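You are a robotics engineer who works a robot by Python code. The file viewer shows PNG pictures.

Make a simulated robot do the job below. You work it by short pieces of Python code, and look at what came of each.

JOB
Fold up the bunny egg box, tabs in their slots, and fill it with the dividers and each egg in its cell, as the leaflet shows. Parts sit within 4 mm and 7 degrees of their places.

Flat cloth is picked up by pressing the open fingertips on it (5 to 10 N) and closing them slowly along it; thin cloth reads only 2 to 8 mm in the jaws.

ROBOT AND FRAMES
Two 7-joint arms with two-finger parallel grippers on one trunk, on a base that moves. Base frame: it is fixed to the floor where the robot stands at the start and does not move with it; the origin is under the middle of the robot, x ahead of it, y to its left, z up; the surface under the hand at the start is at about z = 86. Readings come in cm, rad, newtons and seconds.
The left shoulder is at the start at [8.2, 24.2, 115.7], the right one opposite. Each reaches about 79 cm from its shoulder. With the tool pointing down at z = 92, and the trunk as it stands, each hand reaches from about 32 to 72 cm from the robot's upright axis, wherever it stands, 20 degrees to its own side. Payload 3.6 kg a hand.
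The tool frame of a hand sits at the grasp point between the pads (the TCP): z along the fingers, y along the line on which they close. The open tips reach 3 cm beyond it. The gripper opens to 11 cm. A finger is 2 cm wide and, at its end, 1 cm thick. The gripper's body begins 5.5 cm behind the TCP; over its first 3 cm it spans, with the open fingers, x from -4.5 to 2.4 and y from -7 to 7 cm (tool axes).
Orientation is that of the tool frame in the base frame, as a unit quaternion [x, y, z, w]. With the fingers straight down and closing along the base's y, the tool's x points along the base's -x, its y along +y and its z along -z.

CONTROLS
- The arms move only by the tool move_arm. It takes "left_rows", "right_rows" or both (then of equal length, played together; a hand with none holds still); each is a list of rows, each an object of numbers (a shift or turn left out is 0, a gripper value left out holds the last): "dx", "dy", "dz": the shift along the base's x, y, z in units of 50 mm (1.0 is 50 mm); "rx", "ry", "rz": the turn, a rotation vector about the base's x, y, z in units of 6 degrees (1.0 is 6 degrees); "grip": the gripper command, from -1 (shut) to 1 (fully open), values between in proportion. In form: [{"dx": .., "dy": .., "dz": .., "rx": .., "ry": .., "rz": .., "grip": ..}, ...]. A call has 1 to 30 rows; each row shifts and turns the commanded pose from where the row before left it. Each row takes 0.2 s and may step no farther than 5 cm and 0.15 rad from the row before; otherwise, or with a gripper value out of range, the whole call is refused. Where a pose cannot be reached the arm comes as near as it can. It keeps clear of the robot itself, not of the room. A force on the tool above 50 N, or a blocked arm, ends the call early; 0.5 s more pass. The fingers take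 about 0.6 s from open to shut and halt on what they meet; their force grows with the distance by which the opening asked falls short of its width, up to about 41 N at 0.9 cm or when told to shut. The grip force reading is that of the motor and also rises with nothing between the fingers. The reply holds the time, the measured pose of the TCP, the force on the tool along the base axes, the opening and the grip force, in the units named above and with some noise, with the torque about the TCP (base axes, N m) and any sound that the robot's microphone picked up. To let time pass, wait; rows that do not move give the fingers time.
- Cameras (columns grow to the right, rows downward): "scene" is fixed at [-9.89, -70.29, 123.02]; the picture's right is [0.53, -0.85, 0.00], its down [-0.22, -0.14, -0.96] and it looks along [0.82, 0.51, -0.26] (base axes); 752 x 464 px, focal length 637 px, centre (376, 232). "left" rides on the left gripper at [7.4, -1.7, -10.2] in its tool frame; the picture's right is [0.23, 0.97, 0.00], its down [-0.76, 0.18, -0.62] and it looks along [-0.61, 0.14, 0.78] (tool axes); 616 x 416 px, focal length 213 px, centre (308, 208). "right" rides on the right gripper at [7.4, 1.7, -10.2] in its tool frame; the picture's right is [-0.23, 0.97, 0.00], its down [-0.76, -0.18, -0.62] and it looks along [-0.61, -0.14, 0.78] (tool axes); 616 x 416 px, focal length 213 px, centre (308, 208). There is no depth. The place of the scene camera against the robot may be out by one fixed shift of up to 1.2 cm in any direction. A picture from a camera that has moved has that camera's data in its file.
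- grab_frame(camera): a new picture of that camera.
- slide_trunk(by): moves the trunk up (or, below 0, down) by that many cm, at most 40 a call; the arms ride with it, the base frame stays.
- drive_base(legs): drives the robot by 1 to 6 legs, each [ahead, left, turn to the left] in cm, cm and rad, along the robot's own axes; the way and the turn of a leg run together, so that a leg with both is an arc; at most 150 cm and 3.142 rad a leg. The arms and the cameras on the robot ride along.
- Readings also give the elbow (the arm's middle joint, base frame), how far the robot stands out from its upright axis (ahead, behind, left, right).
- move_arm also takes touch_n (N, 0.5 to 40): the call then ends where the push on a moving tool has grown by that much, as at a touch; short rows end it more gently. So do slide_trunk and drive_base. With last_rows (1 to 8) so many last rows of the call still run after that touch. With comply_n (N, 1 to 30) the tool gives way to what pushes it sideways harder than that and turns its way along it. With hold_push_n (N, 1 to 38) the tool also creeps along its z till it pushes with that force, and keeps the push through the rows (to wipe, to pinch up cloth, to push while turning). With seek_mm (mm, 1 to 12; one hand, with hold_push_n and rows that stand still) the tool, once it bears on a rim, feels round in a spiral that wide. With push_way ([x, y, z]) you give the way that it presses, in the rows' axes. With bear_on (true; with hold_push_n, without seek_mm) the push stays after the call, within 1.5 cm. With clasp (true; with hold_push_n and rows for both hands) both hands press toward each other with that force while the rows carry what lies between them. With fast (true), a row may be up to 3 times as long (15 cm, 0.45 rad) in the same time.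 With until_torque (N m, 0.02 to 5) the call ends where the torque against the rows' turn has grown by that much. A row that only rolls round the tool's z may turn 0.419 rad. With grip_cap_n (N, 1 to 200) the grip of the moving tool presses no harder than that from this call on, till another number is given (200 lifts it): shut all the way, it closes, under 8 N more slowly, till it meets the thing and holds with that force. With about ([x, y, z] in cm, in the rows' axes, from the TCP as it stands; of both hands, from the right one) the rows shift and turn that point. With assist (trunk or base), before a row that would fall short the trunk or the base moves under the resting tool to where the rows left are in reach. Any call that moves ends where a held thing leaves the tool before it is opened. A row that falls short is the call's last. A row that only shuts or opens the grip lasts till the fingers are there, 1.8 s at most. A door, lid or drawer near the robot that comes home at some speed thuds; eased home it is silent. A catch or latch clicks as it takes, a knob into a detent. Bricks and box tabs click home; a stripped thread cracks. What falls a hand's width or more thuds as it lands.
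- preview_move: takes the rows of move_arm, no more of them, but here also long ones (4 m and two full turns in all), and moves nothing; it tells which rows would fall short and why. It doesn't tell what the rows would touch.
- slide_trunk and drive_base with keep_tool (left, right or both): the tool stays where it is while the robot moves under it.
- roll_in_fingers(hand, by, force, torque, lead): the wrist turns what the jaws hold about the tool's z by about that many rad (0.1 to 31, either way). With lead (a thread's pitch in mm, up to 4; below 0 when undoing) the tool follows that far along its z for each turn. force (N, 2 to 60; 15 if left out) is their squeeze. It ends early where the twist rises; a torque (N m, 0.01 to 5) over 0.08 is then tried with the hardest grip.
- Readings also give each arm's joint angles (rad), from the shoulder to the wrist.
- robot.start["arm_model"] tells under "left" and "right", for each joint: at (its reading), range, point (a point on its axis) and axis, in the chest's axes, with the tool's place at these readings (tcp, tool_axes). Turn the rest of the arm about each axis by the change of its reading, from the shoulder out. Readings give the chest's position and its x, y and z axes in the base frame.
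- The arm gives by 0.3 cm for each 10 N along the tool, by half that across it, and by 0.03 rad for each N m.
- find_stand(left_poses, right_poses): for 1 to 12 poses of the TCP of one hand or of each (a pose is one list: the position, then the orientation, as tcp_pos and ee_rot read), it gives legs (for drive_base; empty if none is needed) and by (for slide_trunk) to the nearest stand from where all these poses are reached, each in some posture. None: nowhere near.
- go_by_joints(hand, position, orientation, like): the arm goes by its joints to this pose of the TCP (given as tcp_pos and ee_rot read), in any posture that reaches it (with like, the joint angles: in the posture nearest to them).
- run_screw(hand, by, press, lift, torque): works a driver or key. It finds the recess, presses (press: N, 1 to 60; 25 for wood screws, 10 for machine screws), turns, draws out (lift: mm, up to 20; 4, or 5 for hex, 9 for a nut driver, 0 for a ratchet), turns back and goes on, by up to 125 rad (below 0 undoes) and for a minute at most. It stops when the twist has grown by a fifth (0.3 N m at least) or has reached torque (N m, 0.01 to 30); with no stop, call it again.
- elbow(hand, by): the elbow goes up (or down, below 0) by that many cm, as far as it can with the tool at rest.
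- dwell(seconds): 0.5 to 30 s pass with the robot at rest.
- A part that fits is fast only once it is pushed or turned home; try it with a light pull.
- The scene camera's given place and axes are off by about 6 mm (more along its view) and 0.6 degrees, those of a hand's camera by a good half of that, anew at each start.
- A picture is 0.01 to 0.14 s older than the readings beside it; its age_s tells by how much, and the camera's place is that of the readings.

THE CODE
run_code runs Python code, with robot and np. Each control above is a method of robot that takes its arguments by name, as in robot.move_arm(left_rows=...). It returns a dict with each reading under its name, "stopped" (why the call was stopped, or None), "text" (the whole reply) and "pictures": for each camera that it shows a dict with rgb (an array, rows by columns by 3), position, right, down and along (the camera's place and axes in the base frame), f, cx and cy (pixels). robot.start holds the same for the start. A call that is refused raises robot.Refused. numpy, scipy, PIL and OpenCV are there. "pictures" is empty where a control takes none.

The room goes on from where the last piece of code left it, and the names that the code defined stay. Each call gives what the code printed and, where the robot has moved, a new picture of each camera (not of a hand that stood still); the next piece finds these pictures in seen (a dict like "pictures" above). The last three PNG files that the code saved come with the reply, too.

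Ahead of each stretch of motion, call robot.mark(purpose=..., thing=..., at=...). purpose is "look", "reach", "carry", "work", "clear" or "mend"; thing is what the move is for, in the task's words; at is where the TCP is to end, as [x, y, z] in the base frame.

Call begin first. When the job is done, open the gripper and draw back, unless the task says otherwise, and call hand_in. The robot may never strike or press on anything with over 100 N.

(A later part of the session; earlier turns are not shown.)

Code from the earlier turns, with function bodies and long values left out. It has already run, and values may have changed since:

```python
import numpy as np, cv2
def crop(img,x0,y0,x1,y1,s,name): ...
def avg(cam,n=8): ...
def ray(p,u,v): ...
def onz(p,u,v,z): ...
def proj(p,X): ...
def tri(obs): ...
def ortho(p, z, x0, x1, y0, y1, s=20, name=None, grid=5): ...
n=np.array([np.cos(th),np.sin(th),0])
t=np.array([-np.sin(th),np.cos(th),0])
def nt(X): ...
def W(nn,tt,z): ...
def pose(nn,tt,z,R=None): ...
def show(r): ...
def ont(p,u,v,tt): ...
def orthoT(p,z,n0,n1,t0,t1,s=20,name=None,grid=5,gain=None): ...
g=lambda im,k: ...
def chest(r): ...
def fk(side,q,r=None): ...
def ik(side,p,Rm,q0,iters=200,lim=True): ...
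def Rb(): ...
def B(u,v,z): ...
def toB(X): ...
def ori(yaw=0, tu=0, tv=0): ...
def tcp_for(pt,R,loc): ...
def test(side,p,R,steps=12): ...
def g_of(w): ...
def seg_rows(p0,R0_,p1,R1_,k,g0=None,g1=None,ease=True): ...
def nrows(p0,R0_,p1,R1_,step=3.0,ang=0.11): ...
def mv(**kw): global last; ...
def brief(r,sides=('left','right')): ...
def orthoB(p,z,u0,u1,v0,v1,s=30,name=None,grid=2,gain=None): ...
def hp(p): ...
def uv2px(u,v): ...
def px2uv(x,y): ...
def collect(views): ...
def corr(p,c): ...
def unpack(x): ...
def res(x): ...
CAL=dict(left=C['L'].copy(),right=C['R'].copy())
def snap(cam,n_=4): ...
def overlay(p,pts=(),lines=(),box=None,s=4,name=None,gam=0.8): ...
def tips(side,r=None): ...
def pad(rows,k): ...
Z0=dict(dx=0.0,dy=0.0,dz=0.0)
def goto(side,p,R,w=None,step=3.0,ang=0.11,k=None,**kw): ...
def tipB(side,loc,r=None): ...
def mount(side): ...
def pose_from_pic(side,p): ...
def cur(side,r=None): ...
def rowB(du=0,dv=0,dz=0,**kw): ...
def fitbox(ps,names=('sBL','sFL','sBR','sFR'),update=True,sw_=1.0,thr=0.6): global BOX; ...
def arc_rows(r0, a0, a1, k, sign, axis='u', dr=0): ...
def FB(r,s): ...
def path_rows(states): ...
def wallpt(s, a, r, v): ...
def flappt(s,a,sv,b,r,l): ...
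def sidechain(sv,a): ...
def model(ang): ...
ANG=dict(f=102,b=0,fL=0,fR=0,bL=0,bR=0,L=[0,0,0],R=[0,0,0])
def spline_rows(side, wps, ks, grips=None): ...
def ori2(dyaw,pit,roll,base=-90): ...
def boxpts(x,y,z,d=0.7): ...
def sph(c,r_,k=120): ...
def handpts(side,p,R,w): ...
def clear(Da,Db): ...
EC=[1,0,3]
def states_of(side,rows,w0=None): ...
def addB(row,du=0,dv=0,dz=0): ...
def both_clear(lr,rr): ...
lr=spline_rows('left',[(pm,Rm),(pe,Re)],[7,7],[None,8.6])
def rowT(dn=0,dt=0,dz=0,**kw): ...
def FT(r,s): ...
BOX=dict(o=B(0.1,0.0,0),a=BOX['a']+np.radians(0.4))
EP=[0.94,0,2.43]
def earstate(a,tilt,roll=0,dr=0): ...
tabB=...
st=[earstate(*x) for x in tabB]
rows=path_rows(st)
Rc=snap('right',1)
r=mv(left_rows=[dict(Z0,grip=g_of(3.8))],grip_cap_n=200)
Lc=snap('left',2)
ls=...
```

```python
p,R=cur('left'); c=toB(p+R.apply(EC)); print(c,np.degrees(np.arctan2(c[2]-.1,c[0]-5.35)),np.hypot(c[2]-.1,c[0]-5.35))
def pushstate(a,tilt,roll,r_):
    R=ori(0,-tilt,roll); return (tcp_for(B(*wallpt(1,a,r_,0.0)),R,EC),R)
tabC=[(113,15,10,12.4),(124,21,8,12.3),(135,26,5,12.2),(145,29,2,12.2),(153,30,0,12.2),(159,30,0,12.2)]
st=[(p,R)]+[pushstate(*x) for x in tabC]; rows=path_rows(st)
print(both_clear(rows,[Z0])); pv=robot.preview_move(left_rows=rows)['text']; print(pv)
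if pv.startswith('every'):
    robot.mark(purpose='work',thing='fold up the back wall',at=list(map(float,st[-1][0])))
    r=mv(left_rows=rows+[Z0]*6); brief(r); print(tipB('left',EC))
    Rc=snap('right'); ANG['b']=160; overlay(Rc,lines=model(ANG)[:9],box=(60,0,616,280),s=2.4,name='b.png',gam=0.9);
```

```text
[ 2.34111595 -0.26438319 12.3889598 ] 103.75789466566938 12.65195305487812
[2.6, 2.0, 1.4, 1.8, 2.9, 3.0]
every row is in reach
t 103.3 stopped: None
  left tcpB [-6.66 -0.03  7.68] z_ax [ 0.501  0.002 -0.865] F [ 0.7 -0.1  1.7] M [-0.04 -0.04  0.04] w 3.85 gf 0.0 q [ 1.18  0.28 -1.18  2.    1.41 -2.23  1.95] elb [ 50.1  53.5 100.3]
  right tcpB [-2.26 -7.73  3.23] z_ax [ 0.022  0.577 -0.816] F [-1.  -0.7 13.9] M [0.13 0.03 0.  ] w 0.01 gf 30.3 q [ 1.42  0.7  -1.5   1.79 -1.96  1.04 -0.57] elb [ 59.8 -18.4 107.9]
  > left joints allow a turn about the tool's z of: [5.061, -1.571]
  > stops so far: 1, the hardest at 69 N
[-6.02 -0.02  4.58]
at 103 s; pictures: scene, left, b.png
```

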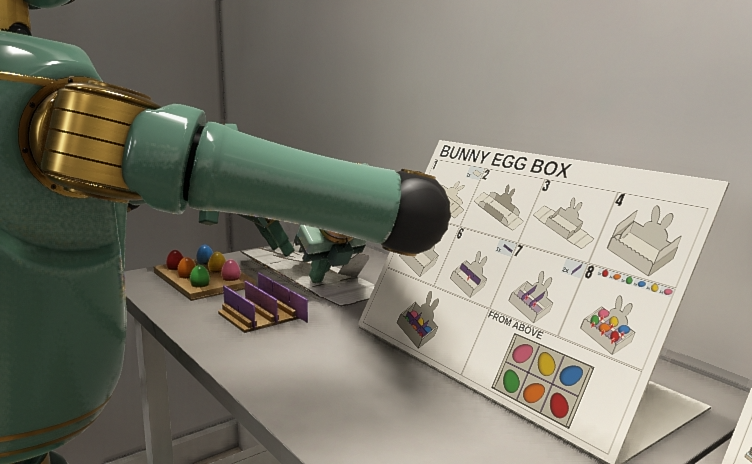

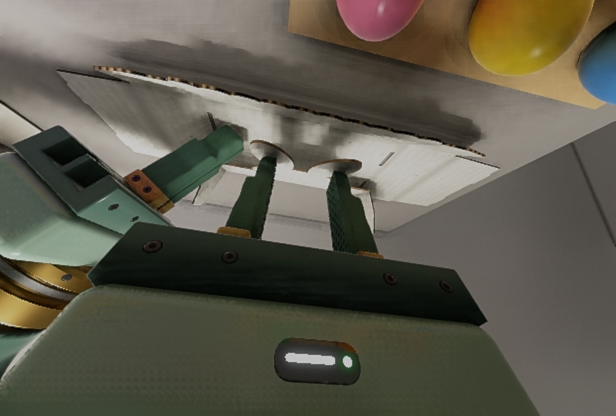

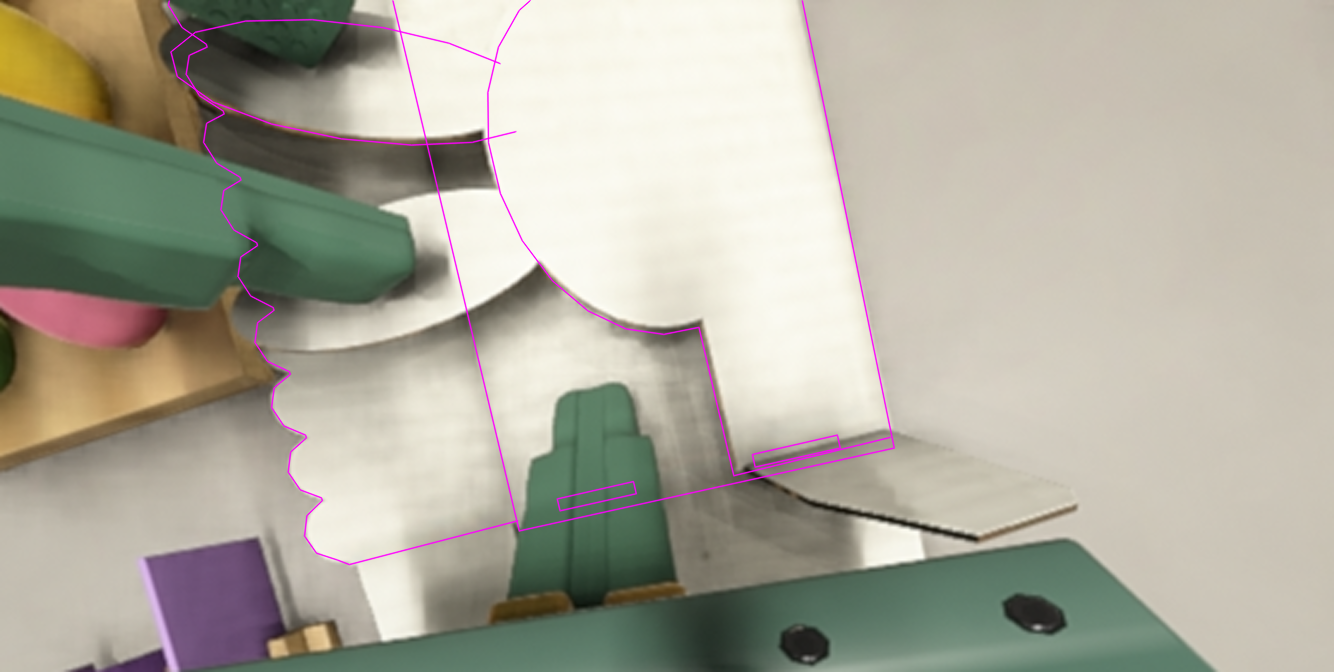

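```python
R=ori(0,-22,0); p1=tcp_for(B(-8.0,0.6,6.3),R,EC); p2=tcp_for(B(-11.6,2.0,6.2),R,EC)
robot.mark(purpose='clear',thing='back wall',at=list(map(float,p2)))
r=mv(left_rows=spline_rows('left',[(p1,ori(0,-27,0)),(p2,R)],[3,3])+[Z0]*3); brief(r)
Lc=snap('left'); Rc=snap('right'); ls=[]
for a in (60,75,90,105):
    ANG['b']=a; m=model(ANG); ls+=[m[6]]
overlay(Rc,lines=ls,box=(300,0,616,280),s=4,name='b.png',gam=0.9); overlay(Lc,lines=ls,box=(100,0,520,280),s=3,name='a.png',gam=0.7)
S=avg('scene',4); crop(S['rgb'],200,190,400,320,6,'c.png');
```

```text
t 105.3 stopped: None
  left tcpB [-11.79   2.18   9.21] z_ax [ 0.38  -0.005 -0.925] F [-1.   0.  -0.6] M [0.02 0.02 0.  ] w 3.85 gf 0.0 q [ 1.28  0.39 -1.21  2.15  1.76 -2.35  2.17] elb [ 50.4  56.4 103.1]
  right tcpB [-2.25 -7.73  3.23] z_ax [ 0.022  0.577 -0.817] F [-0.9 -0.2 13.4] M [0.07 0.05 0.03] w 0.01 gf 30.8 q [ 1.42  0.7  -1.5   1.79 -1.96  1.04 -0.57] elb [ 59.8 -18.4 107.9]
  > left joints allow a turn about the tool's z of: [5.236, -0.873]
  > stops so far: 1, the hardest at 69 N
at 105 s; pictures: scene, left, b.png, a.png, c.png
```

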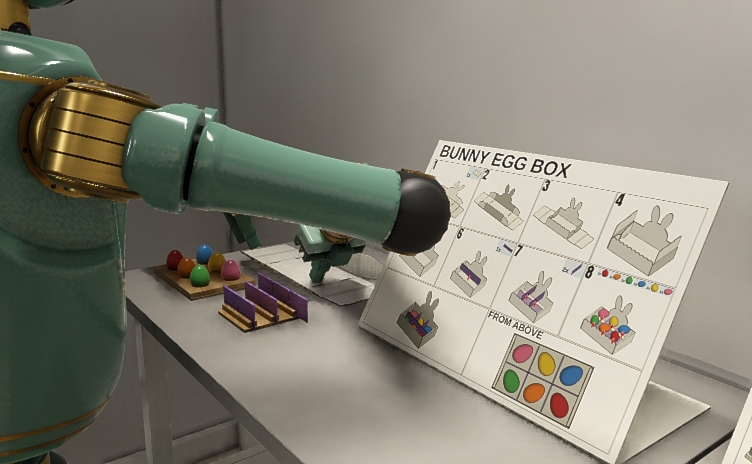

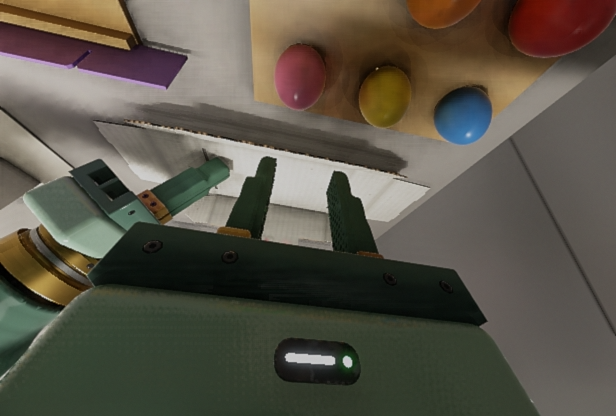

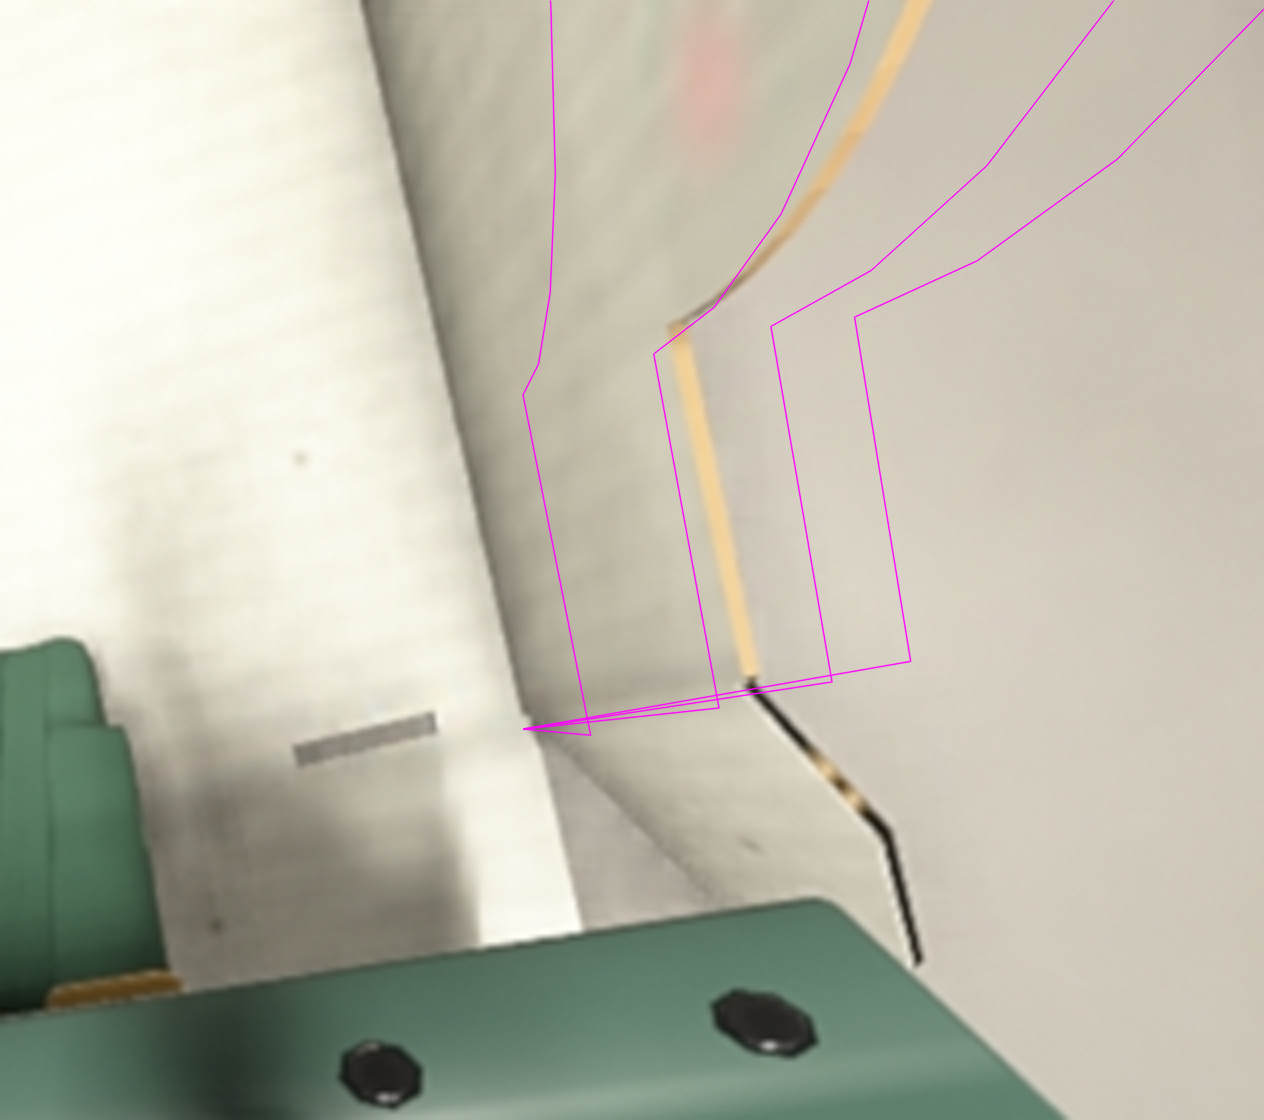

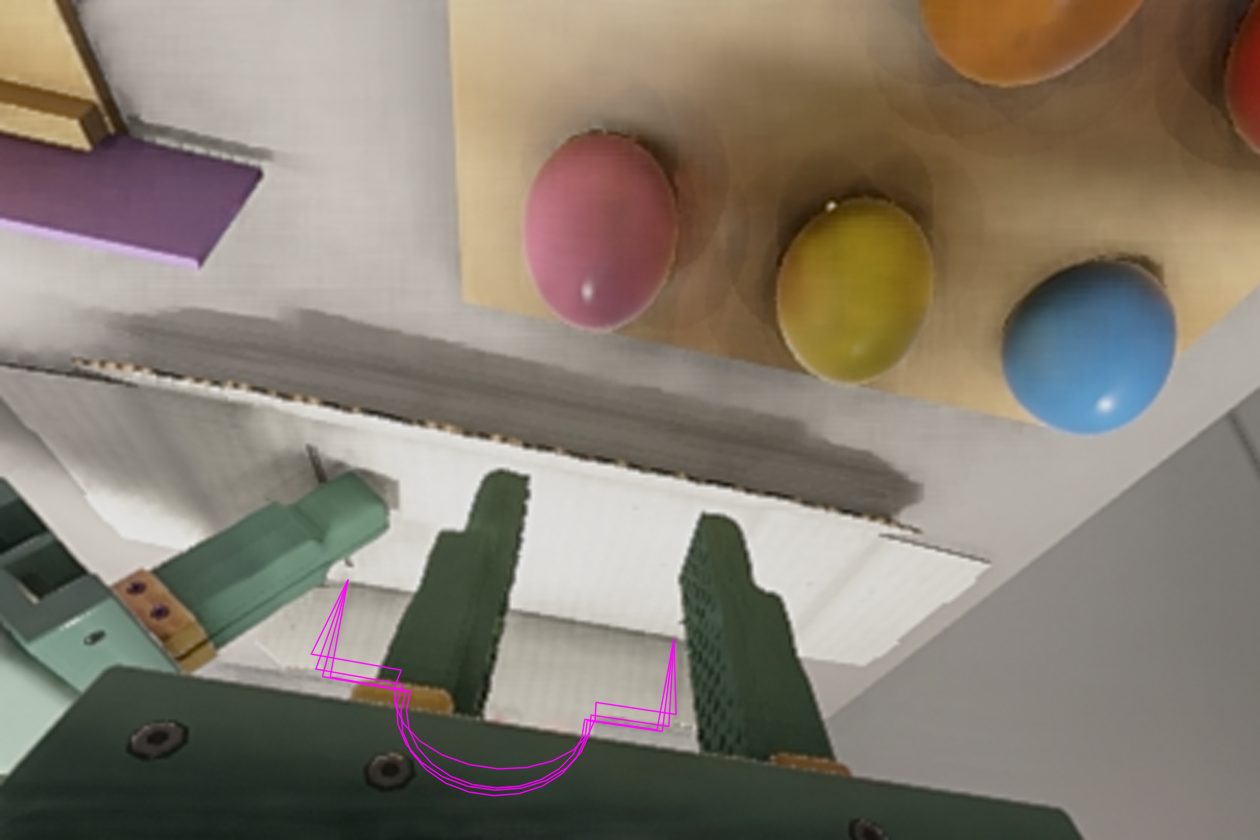

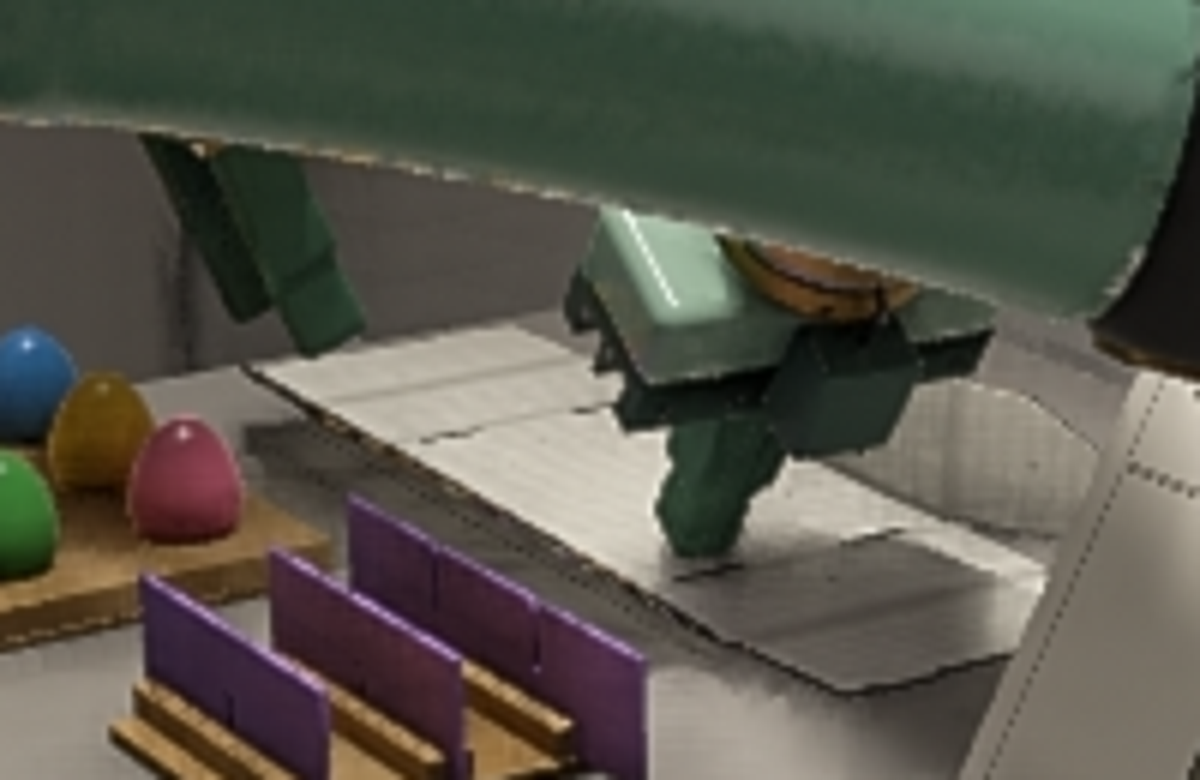

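```python
fitbox([Rc],names=('sBR','cBR'),update=False) if False else None
ls=[]
for a in (30,35,40):
    ANG['f']=a; m=model(ANG); ls+=[m[5],m[8],m[13]]
ANG['b']=87
overlay(Lc,lines=ls+model(ANG)[:5],box=(80,90,460,230),s=3.6,name='a.png',gam=0.7)
ls=[]
for a in (-20,-30,-40):
    ANG['bR']=a; m=model(ANG); ls+=[m[14]]
ANG['f']=36
overlay(Rc,lines=ls+model(ANG)[:7],box=(120,0,580,280),s=3,name='b.png',gam=0.9);
```

```text
at 105 s; pictures: a.png, b.png
```

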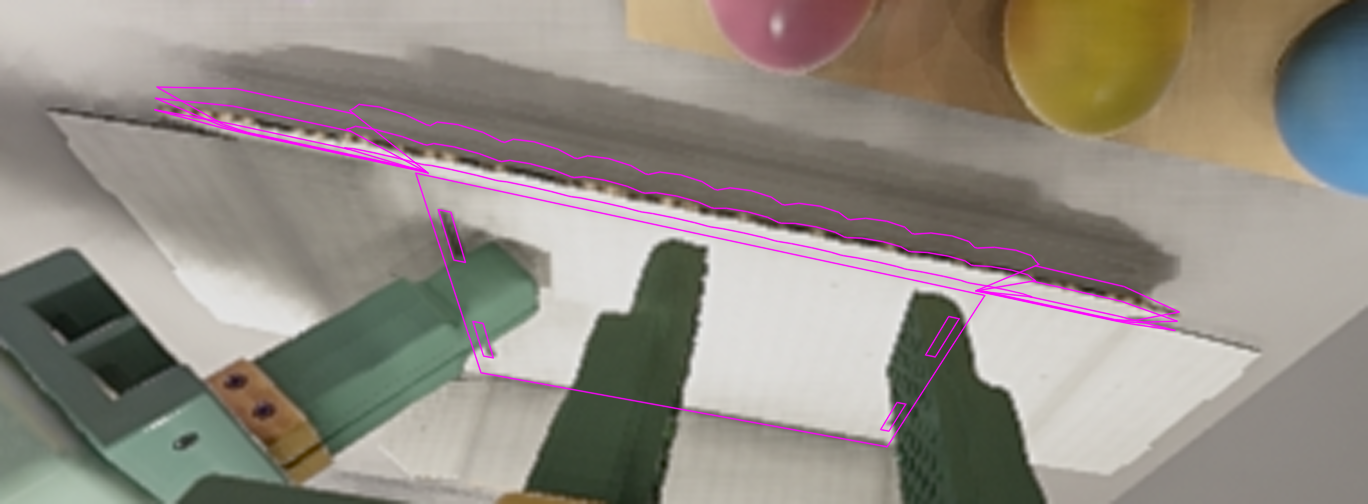

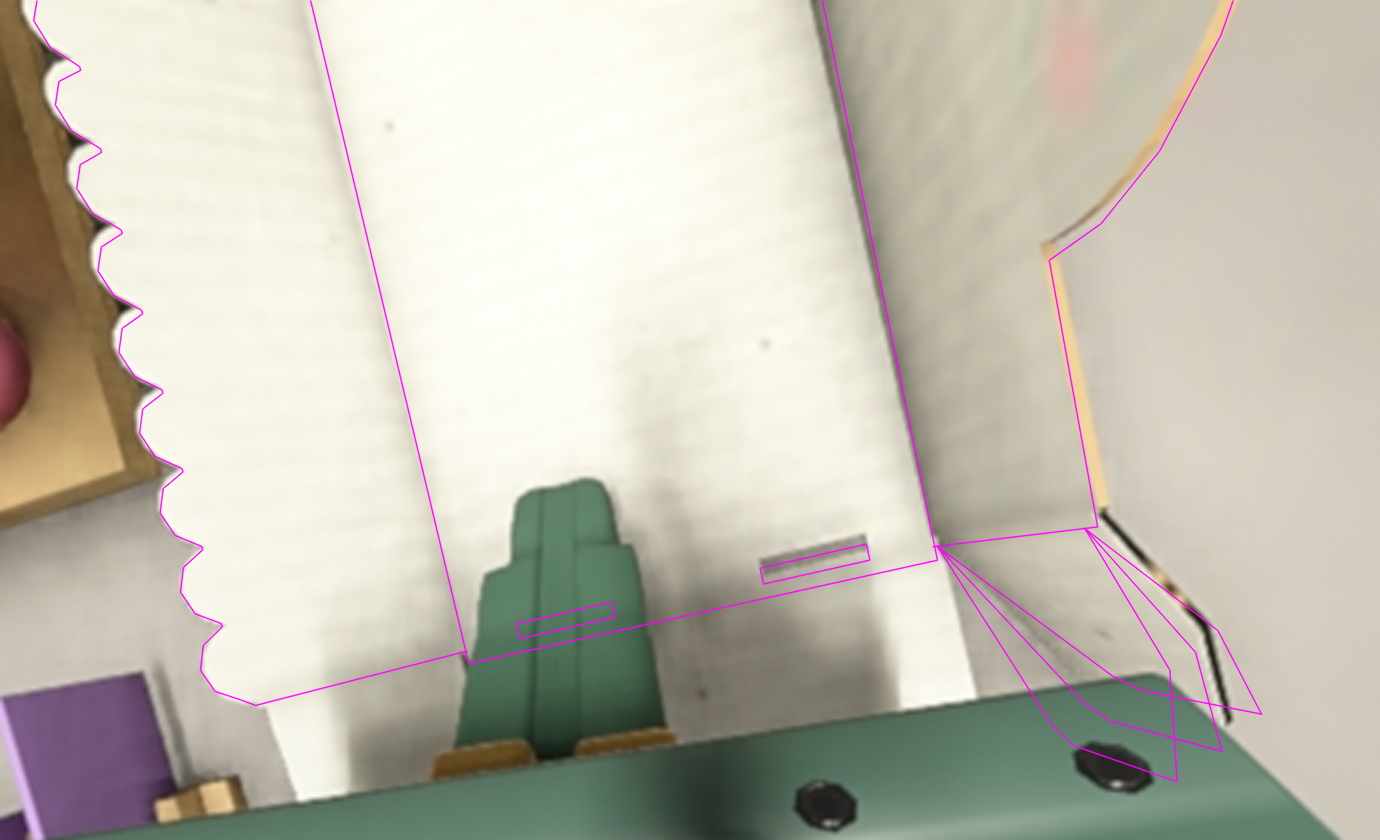

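```python
from matplotlib.path import Path as MPath
ANG.update(f=34,b=86,bR=-35,bL=-35)
def fill(poly,d=0.3):
    poly=np.array(poly); c=poly.mean(0); U_,S_,Vt=np.linalg.svd(poly-c); q=(poly-c)@Vt[:2].T
    g=np.stack(np.meshgrid(np.arange(q[:,0].min(),q[:,0].max(),d),np.arange(q[:,1].min(),q[:,1].max(),d)),-1).reshape(-1,2)
    g=g[MPath(q).contains_points(g)]; e=np.vstack([np.linspace(a,b,int(np.linalg.norm(b-a)/d)+2) for a,b in zip(poly,np.roll(poly,-1,0))])
    return np.vstack([c+g@Vt[:2],e])
PN=dict(front=5,back=6,earL=7,fL=8,bL=9,outL=10,inL=11,earR=12,fR=13,bR=14,outR=15,inR=16)
def panels(ang,names): m=model(ang); return {k:fill(m[PN[k]]) for k in names}
def TB(n0,n1,t0,t1,z0_,z1_): q=boxpts((n0,n1),(t0,t1),(z0_,z1_),.5); return q[:,:1]*n+q[:,1:2]*t+q[:,2:]*[0,0,1]
ENV=dict(eggs=np.vstack([sph([0,0,0],1.0,150)*[1.6,1.6,2.15]+W(a,b,89.1) for a in (54.4,60.1) for b in (27.4,33.1,38.8)]),tray=TB(51.4,63.2,24.4,42,86,87.3),div=np.vstack([TB(61.2,61.5,4,19.6,86,90.6),TB(53.5,57.7,7.3,17.7,86,90.6)]))
def oriT(yaw,tu,tv): return ori(yaw,tu,tv)
RhL=ori(0,-5,30); HL=[0,0.6,3]
wl=[(tcp_for(B(-6,4,5.6),ori(0,-15,10),HL),ori(0,-15,10)),(tcp_for(B(1.8,6.6,2.6),ori(0,-7,27),HL),ori(0,-7,27)),(tcp_for(B(2.8,7.0,0.9),RhL,HL),RhL)]
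lr=spline_rows('left',wl,[3,4,2],[1,0,None])
PP=panels(ANG,['front','back','earL','earR','fL','bL','bR','fR'])
print([clear(handpts('left',*s_),{**PP,**ENV}) for s_ in states_of('left',lr)]); print(both_clear(lr,[Z0])); print(robot.preview_move(left_rows=lr)['text'])
```

```text
Traceback (most recent call last):
  File "code67", line 2, in <module>
    from matplotlib.path import Path as MPath
ModuleNotFoundError: No module named 'matplotlib'
at 105 s; pictures: none, as the robot has not moved
```

```python
import cv2
print(BOX, ANG, Z0)
ps={c:snap(c,3) for c in ['scene','left','right']}
from PIL import Image
for c in ps:
    im=Image.fromarray(ps[c]['rgb'].astype(np.uint8)); im=im.resize((im.width*2,im.height*2),Image.LANCZOS); im.save(f'now_{c}.png')
```

```text
{'o': array([79.32271144, -1.27055741, 86.        ]), 'a': np.float64(-0.39947895220840657)} {'f': 36, 'b': 87, 'fL': 0, 'fR': 0, 'bL': 0, 'bR': -40, 'L': [0, 0, 0], 'R': [0, 0, 0]} {'dx': 0.0, 'dy': 0.0, 'dz': 0.0}
at 105 s; pictures: now_scene.png, now_left.png, now_right.png
```

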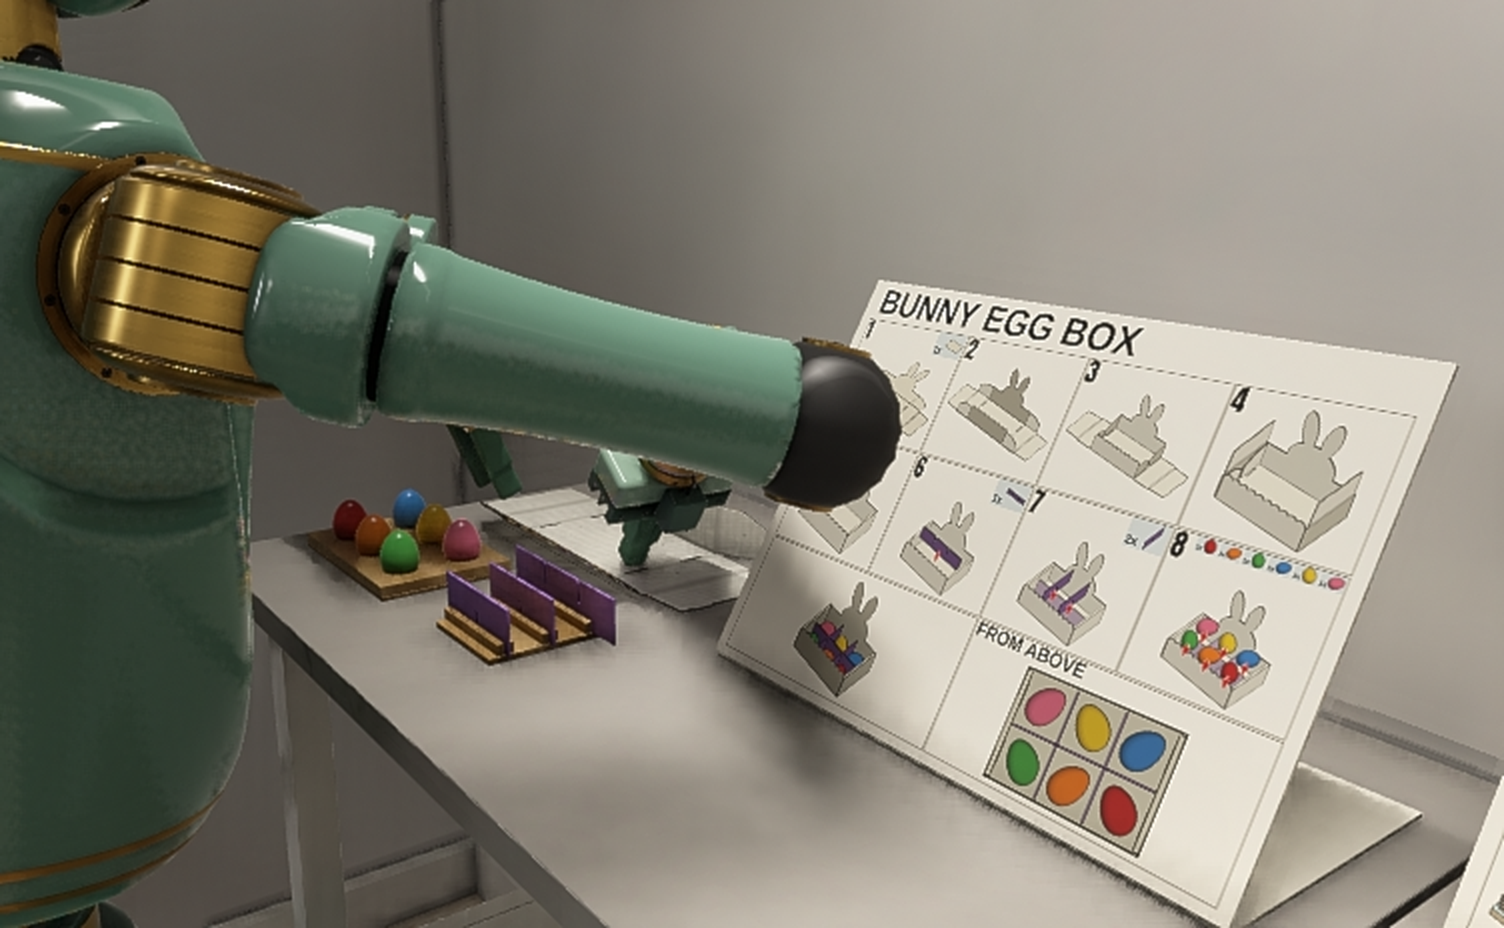

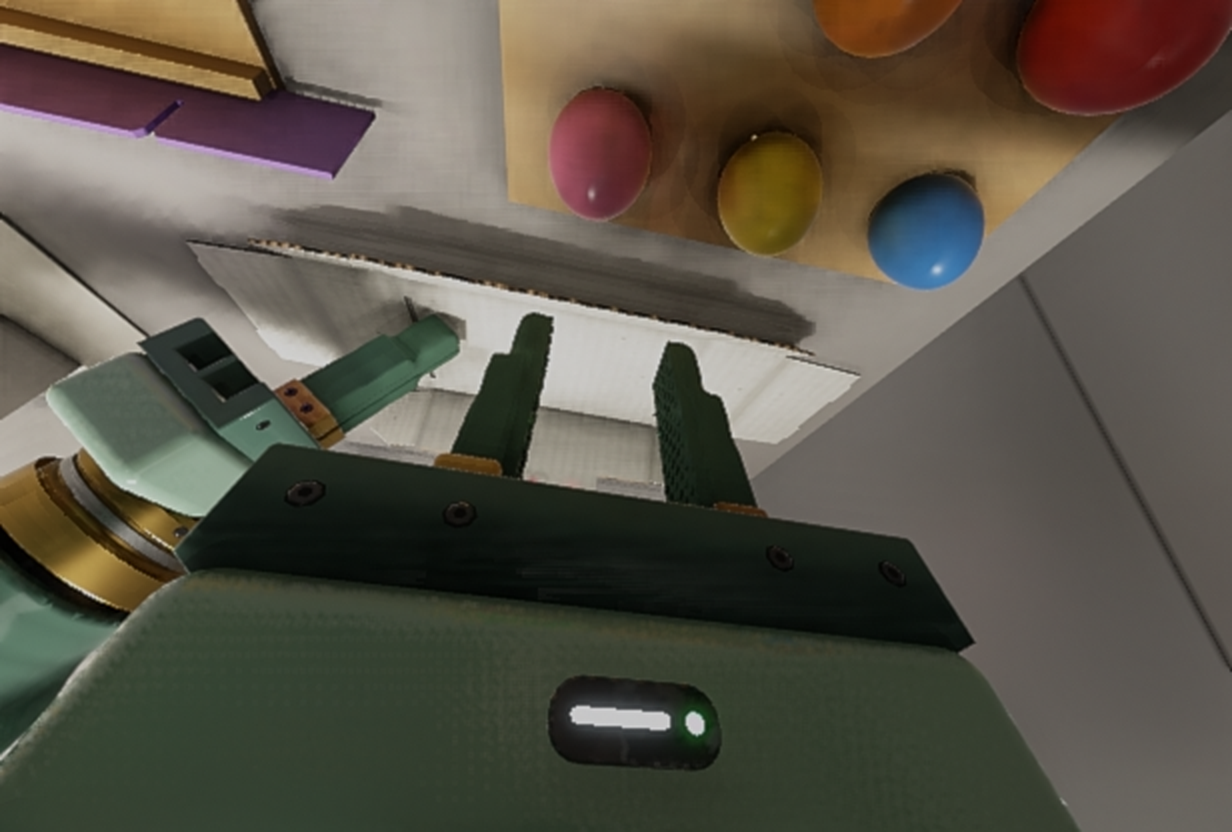

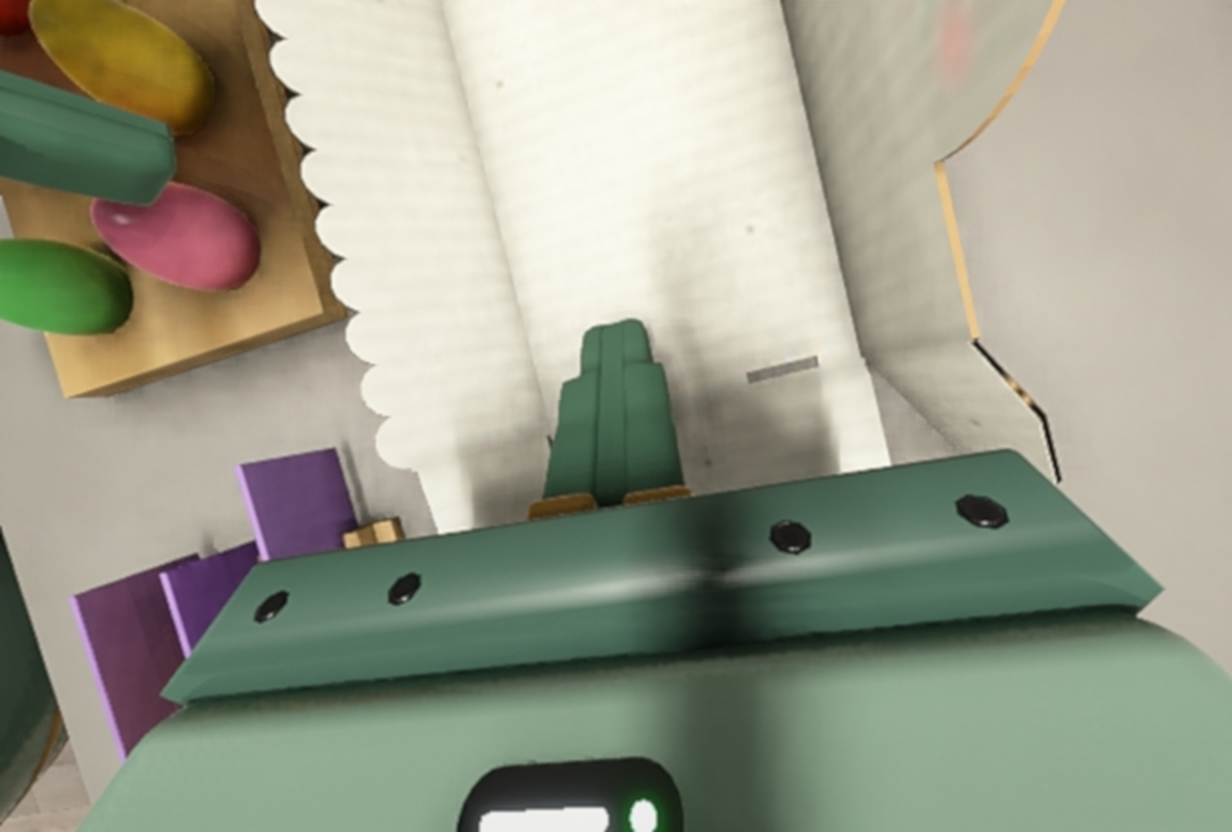

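```python
import linecache
out=[]
for k,v in list(linecache.cache.items()):
    if len(v)==4 and ('hold_push_n' in ''.join(v[2])) and 'site-packages' not in k:
        for l in v[2]:
            if 'hold_push_n' in l and len(l)<260: out.append(l.strip())
print('\n'.join(out[-6:]))
ANG.update(f=34,b=86,bR=-35,bL=-35)
def fill(poly,d=0.3):
    P=np.array(poly); c=P.mean(0); U,S,Vt=np.linalg.svd(P-c); e1,e2=Vt[0],Vt[1]
    Q=np.c_[(P-c)@e1,(P-c)@e2].astype(np.float32); pts=[]
    for x in np.arange(Q[:,0].min(),Q[:,0].max(),d):
        for y in np.arange(Q[:,1].min(),Q[:,1].max(),d):
            if cv2.pointPolygonTest(Q,(float(x),float(y)),False)>=0: pts.append(c+x*e1+y*e2)
    for a,b in zip(P,np.roll(P,-1,0)):
        k=max(2,int(np.linalg.norm(b-a)/d)); pts+=list(np.linspace(a,b,k))
    return np.array(pts)
PN={'floor':0,'front':5,'back':6,'earL':7,'fL':8,'bL':9,'outL':10,'inL':11,'earR':12,'fR':13,'bR':14,'outR':15,'inR':16}
def panels(ang,names=None):
    M=model(ang); return {k:fill(M[i]) for k,i in PN.items() if names is None or k in names}
def TB(n0,n1,t0,t1,z0,z1,d=0.4):
    g=lambda a,b:np.linspace(a,b,max(2,int((b-a)/d)+1))
    return np.array([W(a,b,c) for a in g(n0,n1) for b in g(t0,t1) for c in g(z0,z1)])
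EGG={'blue':(60.1,38.8),'yellow':(60.1,33.1),'pink':(60.1,27.4),'red':(54.4,38.8),'orange':(54.4,33.1),'green':(54.4,27.4)}
ENV={'tray':TB(51.4,63.2,24.4,42,87.2,87.3),'long':TB(61.3,61.5,4,19.6,86.3,90.5),'shorts':np.vstack([TB(57.4,57.6,7.3,17.7,86.3,90.5),TB(53.5,53.7,7.3,17.7,86.3,90.5)]),
     'eggs':np.vstack([W(a,b,89.15)+sph([0,0,0],1,150)*np.array([1.6,1.6,2.15]) for a,b in EGG.values()]),
     'leaflet':np.array([W(66.5+13.5*f,tt,86+26*f) for f in np.linspace(0,1,40) for tt in np.arange(-20,-0.7,0.8)])}
HL=np.array([0,0,3.])
def wp(u,v,z,R,loc): return (tcp_for(B(u,v,z),R,loc),R)
wpsL=[wp(-6,5.5,5.9,ori(-35,-14,10),HL),wp(0.8,6.4,3.6,ori(-80,-3,26),HL),wp(2.4,6.2,1.0,ori(-90,0,30),HL)]
lr=spline_rows('left',wpsL,[5,6,3],[0,0,0])
PB=panels(ANG); Rh=handpts('right',*cur('right'),0)
for s in states_of('left',lr):
    H=handpts('left',*s); print(np.round(toB(s[0]+s[1].apply(HL)),1),round(s[2],1),clear(H,{k:v for k,v in PB.items() if k not in('floor','outL')}),clear(H,ENV),clear(H,Rh))
print(robot.preview_move(left_rows=lr)['text'])
q=test('left',*wpsL[-1])
```

```text
r=mv(right_rows=[Z0]*4,hold_push_n=15,push_way=[0,0,-1],bear_on=True); brief(r,['right']); print(tipB('right',HC))
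r=mv(right_rows=[Z0]+[rowT(dn=0.37)]*5+[Z0],hold_push_n=8,push_way=[0,0,-1],bear_on=True); brief(r,['right'])
r=mv(right_rows=[rowT(dn=0.27)]*2+[Z0,rowT(dn=-0.1),Z0],hold_push_n=8,push_way=[0,0,-1],bear_on=True)
r=mv(right_rows=[Z0]*2,hold_push_n=14,push_way=[0,0,-1],bear_on=True); brief(r,['right'])
if 'hold_push_n' in l and len(l)<260: out.append(l.strip())
[-9.7  2.8  6.3] 3.1 (2.8, 'fingers', 'front') (2.9, 'fingers', 'eggs') (7.4, 'body', 'body')
[-8.8  3.5  6.2] 2.3 (2.7, 'fingers', 'front') (3.6, 'fingers', 'eggs') (7.8, 'body', 'cam')
[-7.8  4.1  6.1] 1.5 (2.7, 'fingers', 'front') (4.7, 'fingers', 'eggs') (7.9, 'body', 'cam')
[-6.9  4.8  6. ] 0.8 (2.9, 'fingers', 'front') (5.5, 'fingers', 'tray') (8.0, 'body', 'cam')
[-6.   5.5  5.9] 0.0 (3.4, 'fingers', 'front') (6.1, 'fingers', 'tray') (8.3, 'body', 'cam')
[-4.8  5.6  5.5] 0.0 (3.7, 'fingers', 'front') (6.7, 'fingers', 'tray') (8.7, 'body', 'cam')
[-3.7  5.7  5.1] 0.0 (4.0, 'fingers', 'front') (7.5, 'fingers', 'tray') (9.2, 'body', 'cam')
[-2.5  5.9  4.7] 0.0 (4.3, 'fingers', 'front') (7.6, 'body', 'eggs') (9.7, 'body', 'cam')
[-1.4  6.   4.4] 0.0 (4.6, 'fingers', 'front') (8.0, 'body', 'eggs') (10.3, 'body', 'cam')
[-0.3  6.2  4. ] 0.0 (4.1, 'body', 'earL') (8.5, 'body', 'eggs') (10.7, 'fingers', 'fingers')
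[0.8 6.4 3.6] 0.0 (3.5, 'fingers', 'back') (9.1, 'body', 'eggs') (10.9, 'fingers', 'fingers')
[1.3 6.3 2.7] 0.0 (2.6, 'fingers', 'back') (9.1, 'body', 'eggs') (10.8, 'fingers', 'fingers')
[1.9 6.3 1.9] 0.0 (1.9, 'fingers', 'back') (9.3, 'body', 'eggs') (10.7, 'fingers', 'fingers')
[2.4 6.2 1. ] 0.0 (1.3, 'fingers', 'bL') (9.5, 'body', 'tray') (10.8, 'fingers', 'fingers')
every row is in reach
left [ 1.15  0.2  -0.69  1.11  1.87 -2.04 -0.49] err 0.000 elbow [ 50.5  51.4 100.4] every row is in reach
at 105 s; pictures: scene
```

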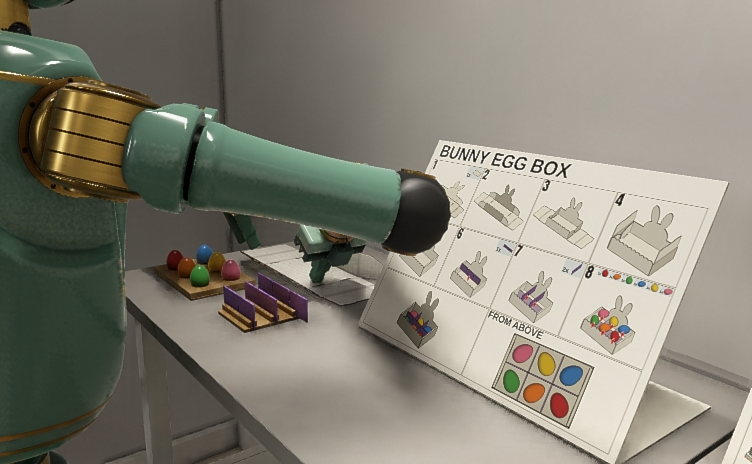

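```python
print([np.round(j['range'],2).tolist() for j in robot.start['arm_model']['left']['joints']] if 'joints' in robot.start['arm_model']['left'] else robot.start['arm_model']['left'].keys())
robot.mark(purpose='reach',thing='floor of the egg box blank (hold it down)',at=wpsL[-1][0].tolist())
r=mv(left_rows=lr); brief(r,['left'])
robot.mark(purpose='work',thing='floor of the egg box blank (hold it down)',at=(wpsL[-1][0]-[0,0,0.4]).tolist())
r=mv(left_rows=[Z0]*3,hold_push_n=15,push_way=[0,0,-1],bear_on=True); brief(r); print(tipB('left',HL))
pL=snap('left',3); overlay(pL,lines=model(ANG),s=2,name='ovL.png')
```

```text
dict_keys(['at', 'range', 'point', 'axis', 'slides', 'tcp', 'tool_axes'])
t 108.7 stopped: None
  left tcpB [2.28 7.69 3.62] z_ax [ 0.003 -0.498 -0.867] F [-0.4  0.4  0.5] M [-0.02 -0.07 -0.01] w 0.0 gf 32.2 q [ 1.09  0.14 -0.54  1.14  1.81 -2.17 -0.43] elb [50.6 49.6 98.6]
  > left joints allow a turn about the tool's z of: [2.618, -3.491]
  > stops so far: 1, the hardest at 69 N
t 109.6 stopped: None
  left tcpB [2.33 7.66 3.3 ] z_ax [ 0.009 -0.502 -0.865] F [-1.2  0.9 16.4] M [-0.11  0.06 -0.03] w 0.0 gf 32.1 q [ 1.09  0.13 -0.54  1.13  1.79 -2.15 -0.46] elb [50.3 49.8 98.7]
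  right tcpB [-2.31 -7.67  3.15] z_ax [ 0.026  0.575 -0.818] F [ 0.5 -0.6 15.7] M [ 0.15 -0.04 -0.01] w 0.01 gf 30.3 q [ 1.42  0.7  -1.5   1.79 -1.96  1.04 -0.57] elb [ 60.1 -18.3 107.7]
  > left joints allow a turn about the tool's z of: [2.443, -3.491]
  > stops so far: 1, the hardest at 69 N
[2.36 6.15 0.7 ]
at 110 s; pictures: scene, left, ovL.png
```

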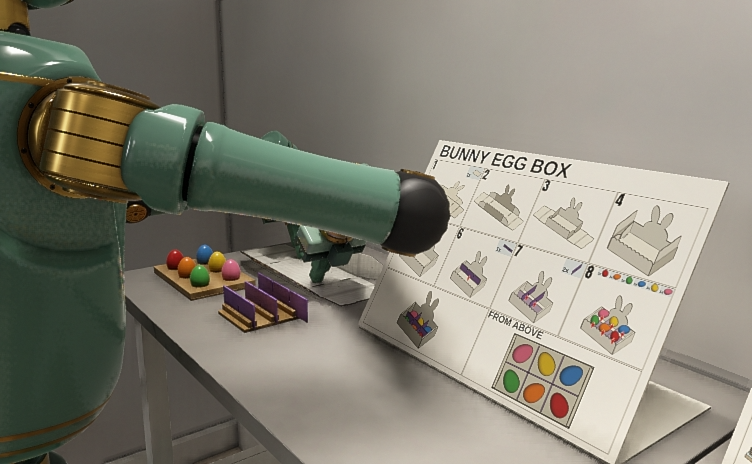

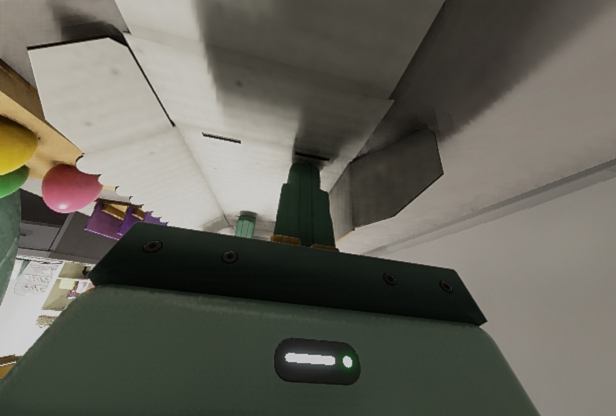

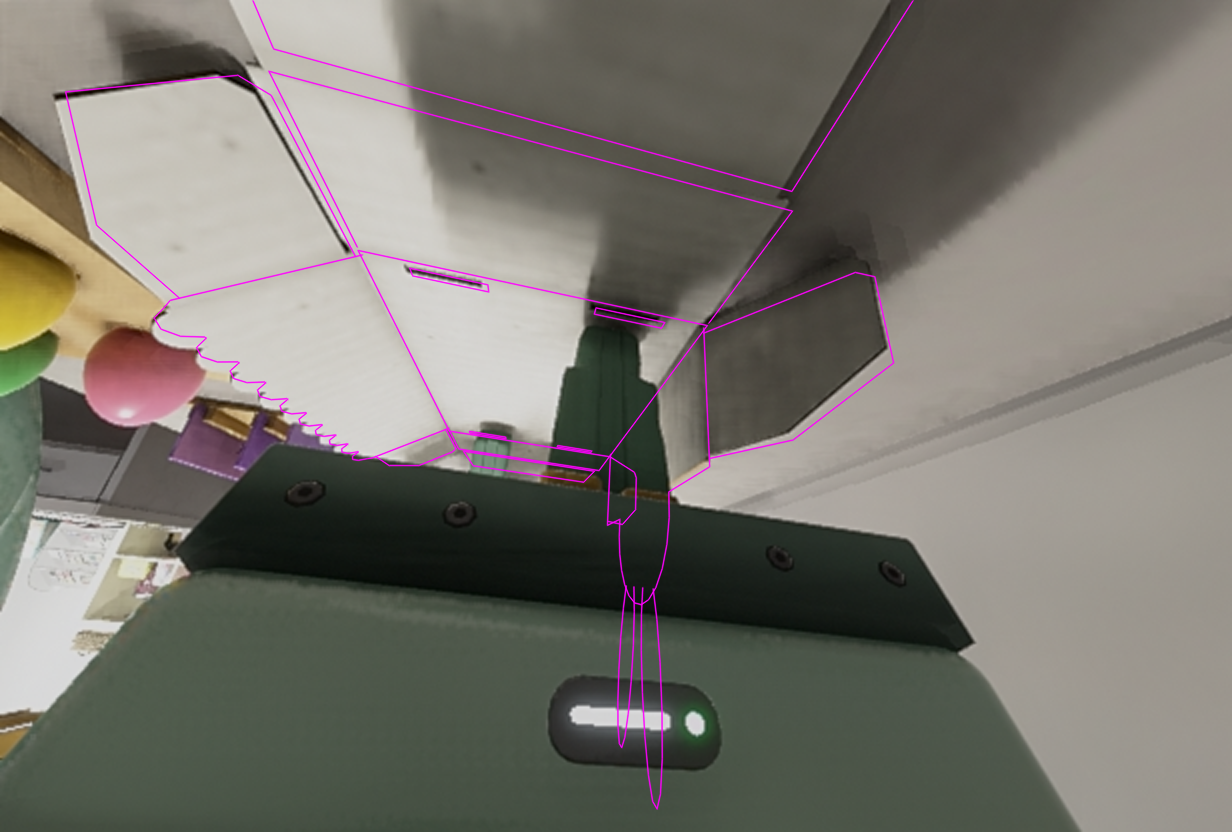

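```python
print(np.round(robot.start['arm_model']['left']['range'],2).tolist())
ANG.update(f=33)
wR=4.2; NP=np.array([0,-(wR/2+0.16),3.])
print((Rb().inv()*ori(-90,0,-30)).apply([0,1,0]))
def wpn(u,v,z,tu,tv=-30): return wp(u,v,z,ori(-90,tu,tv),NP)
w1=[wpn(-4.9,-6.5,2.2,0,-35),wpn(-8.6,-4.8,4.9,-5,-31),wpn(-10.5,-4.1,4.2,-8),wpn(-10.5,-4.0,1.9,-8)]
rr=spline_rows('right',w1,[2,3,2,3],[0.8,3.2,wR,wR])
addB(rr[0],dz=0.46)
PB=panels(ANG); Lh=handpts('left',*cur('left'),0)
def show(side,rows,loc,PB,other,skip=('floor',),dz=0):
    for s in states_of(side,rows):
        s=(s[0]+np.array([0,0,dz]),s[1],s[2])
        H=handpts(side,*s); print(np.round(toB(s[0]+s[1].apply(loc)),1),round(s[2],1),clear(H,{k:v for k,v in PB.items() if k not in skip}),clear(H,ENV),clear(H,other))
show('right',rr,NP,PB,Lh,('floor','outR'),-0.46)
print(robot.preview_move(right_rows=rr)['text'])
```

```text
[[-1.15, 2.97], [-0.4, 2.57], [-2.57, 2.57], [0.03, 2.51], [-2.86, 2.86], [-2.86, 2.86], [-3.0, 3.0]]
[1.00000000e+00 1.04083409e-16 1.11022302e-16]
[-4.7 -6.2  1.4] 0.4 (1.7, 'fingers', 'front') (3.3, 'body', 'long') (11.0, 'fingers', 'fingers')
[-4.9 -6.5  2.2] 0.8 (1.9, 'fingers', 'front') (3.6, 'body', 'long') (11.3, 'fingers', 'fingers')
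[-6.1 -5.9  3.1] 1.6 (1.8, 'fingers', 'front') (3.4, 'body', 'long') (11.2, 'fingers', 'fingers')
[-7.4 -5.4  4. ] 2.4 (1.7, 'fingers', 'front') (4.0, 'body', 'long') (11.3, 'fingers', 'fingers')
[-8.6 -4.8  4.9] 3.2 (1.5, 'fingers', 'front') (3.7, 'fingers', 'long') (11.6, 'fingers', 'body')
[-9.6 -4.4  4.5] 3.7 (1.0, 'fingers', 'front') (2.6, 'fingers', 'long') (11.4, 'fingers', 'body')
[-10.5  -4.1   4.2] 4.2 (1.0, 'fingers', 'front') (1.9, 'fingers', 'long') (11.2, 'fingers', 'body')
[-10.5  -4.1   3.4] 4.2 (0.6, 'fingers', 'front') (1.4, 'fingers', 'long') (11.4, 'fingers', 'fingers')
[-10.5  -4.    2.7] 4.2 (0.6, 'fingers', 'front') (1.1, 'fingers', 'long') (11.1, 'fingers', 'fingers')
[-10.5  -4.    1.9] 4.2 (0.7, 'fingers', 'front') (0.7, 'fingers', 'long') (10.9, 'fingers', 'fingers')
every row is in reach
at 110 s; pictures: scene
```

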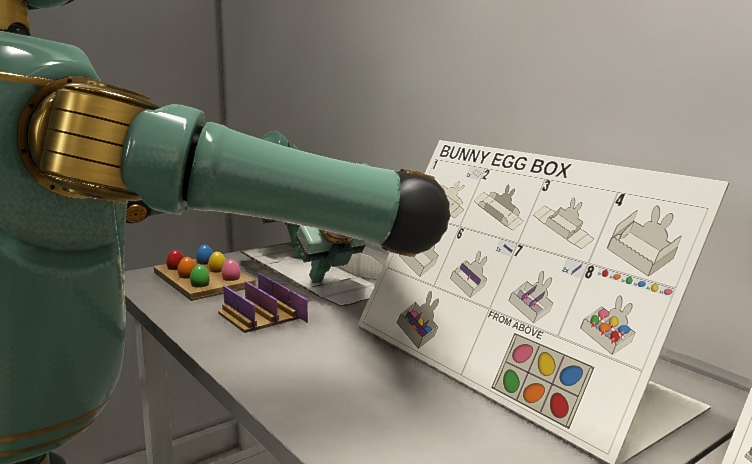

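```python
w1=[wpn(-4.9,-6.5,2.2,0,-35),wpn(-8.6,-4.8,4.9,-5,-31),wpn(-10.45,-3.9,4.2,-8),wpn(-10.45,-3.7,2.1,-8)]
rr=spline_rows('right',w1,[2,3,2,2],[0.8,3.2,wR,wR])
addB(rr[0],dz=0.46)
robot.mark(purpose='reach',thing='front wall of the egg box',at=w1[-1][0].tolist())
r=mv(right_rows=rr); brief(r); print(tipB('right',NP))
pR=snap('right',3); overlay(pR,lines=model(ANG),s=2,name='ovR.png')
```

```text
t 112.0 stopped: None
  left tcpB [2.39 7.52 3.28] z_ax [ 0.006 -0.503 -0.864] F [-3.9  0.5 15.3] M [-0.07  0.08  0.  ] w 0.0 gf 32.7 q [ 1.09  0.13 -0.54  1.13  1.8  -2.16 -0.45] elb [50.3 49.8 98.7]
  right tcpB [-8.86 -5.34  4.76] z_ax [ 0.133  0.495 -0.859] F [ 0.1 -0.5  0.1] M [0.01 0.   0.  ] w 4.23 gf 0.0 q [ 1.5   0.64 -1.59  2.07 -2.35  1.2  -0.15] elb [ 61.5 -16.5 109. ]
  > right joints allow a turn about the tool's z of: [3.665, -4.014]
  > stops so far: 1, the hardest at 69 N
[-10.7   -3.7    1.92]
at 112 s; pictures: scene, right, ovR.png
```

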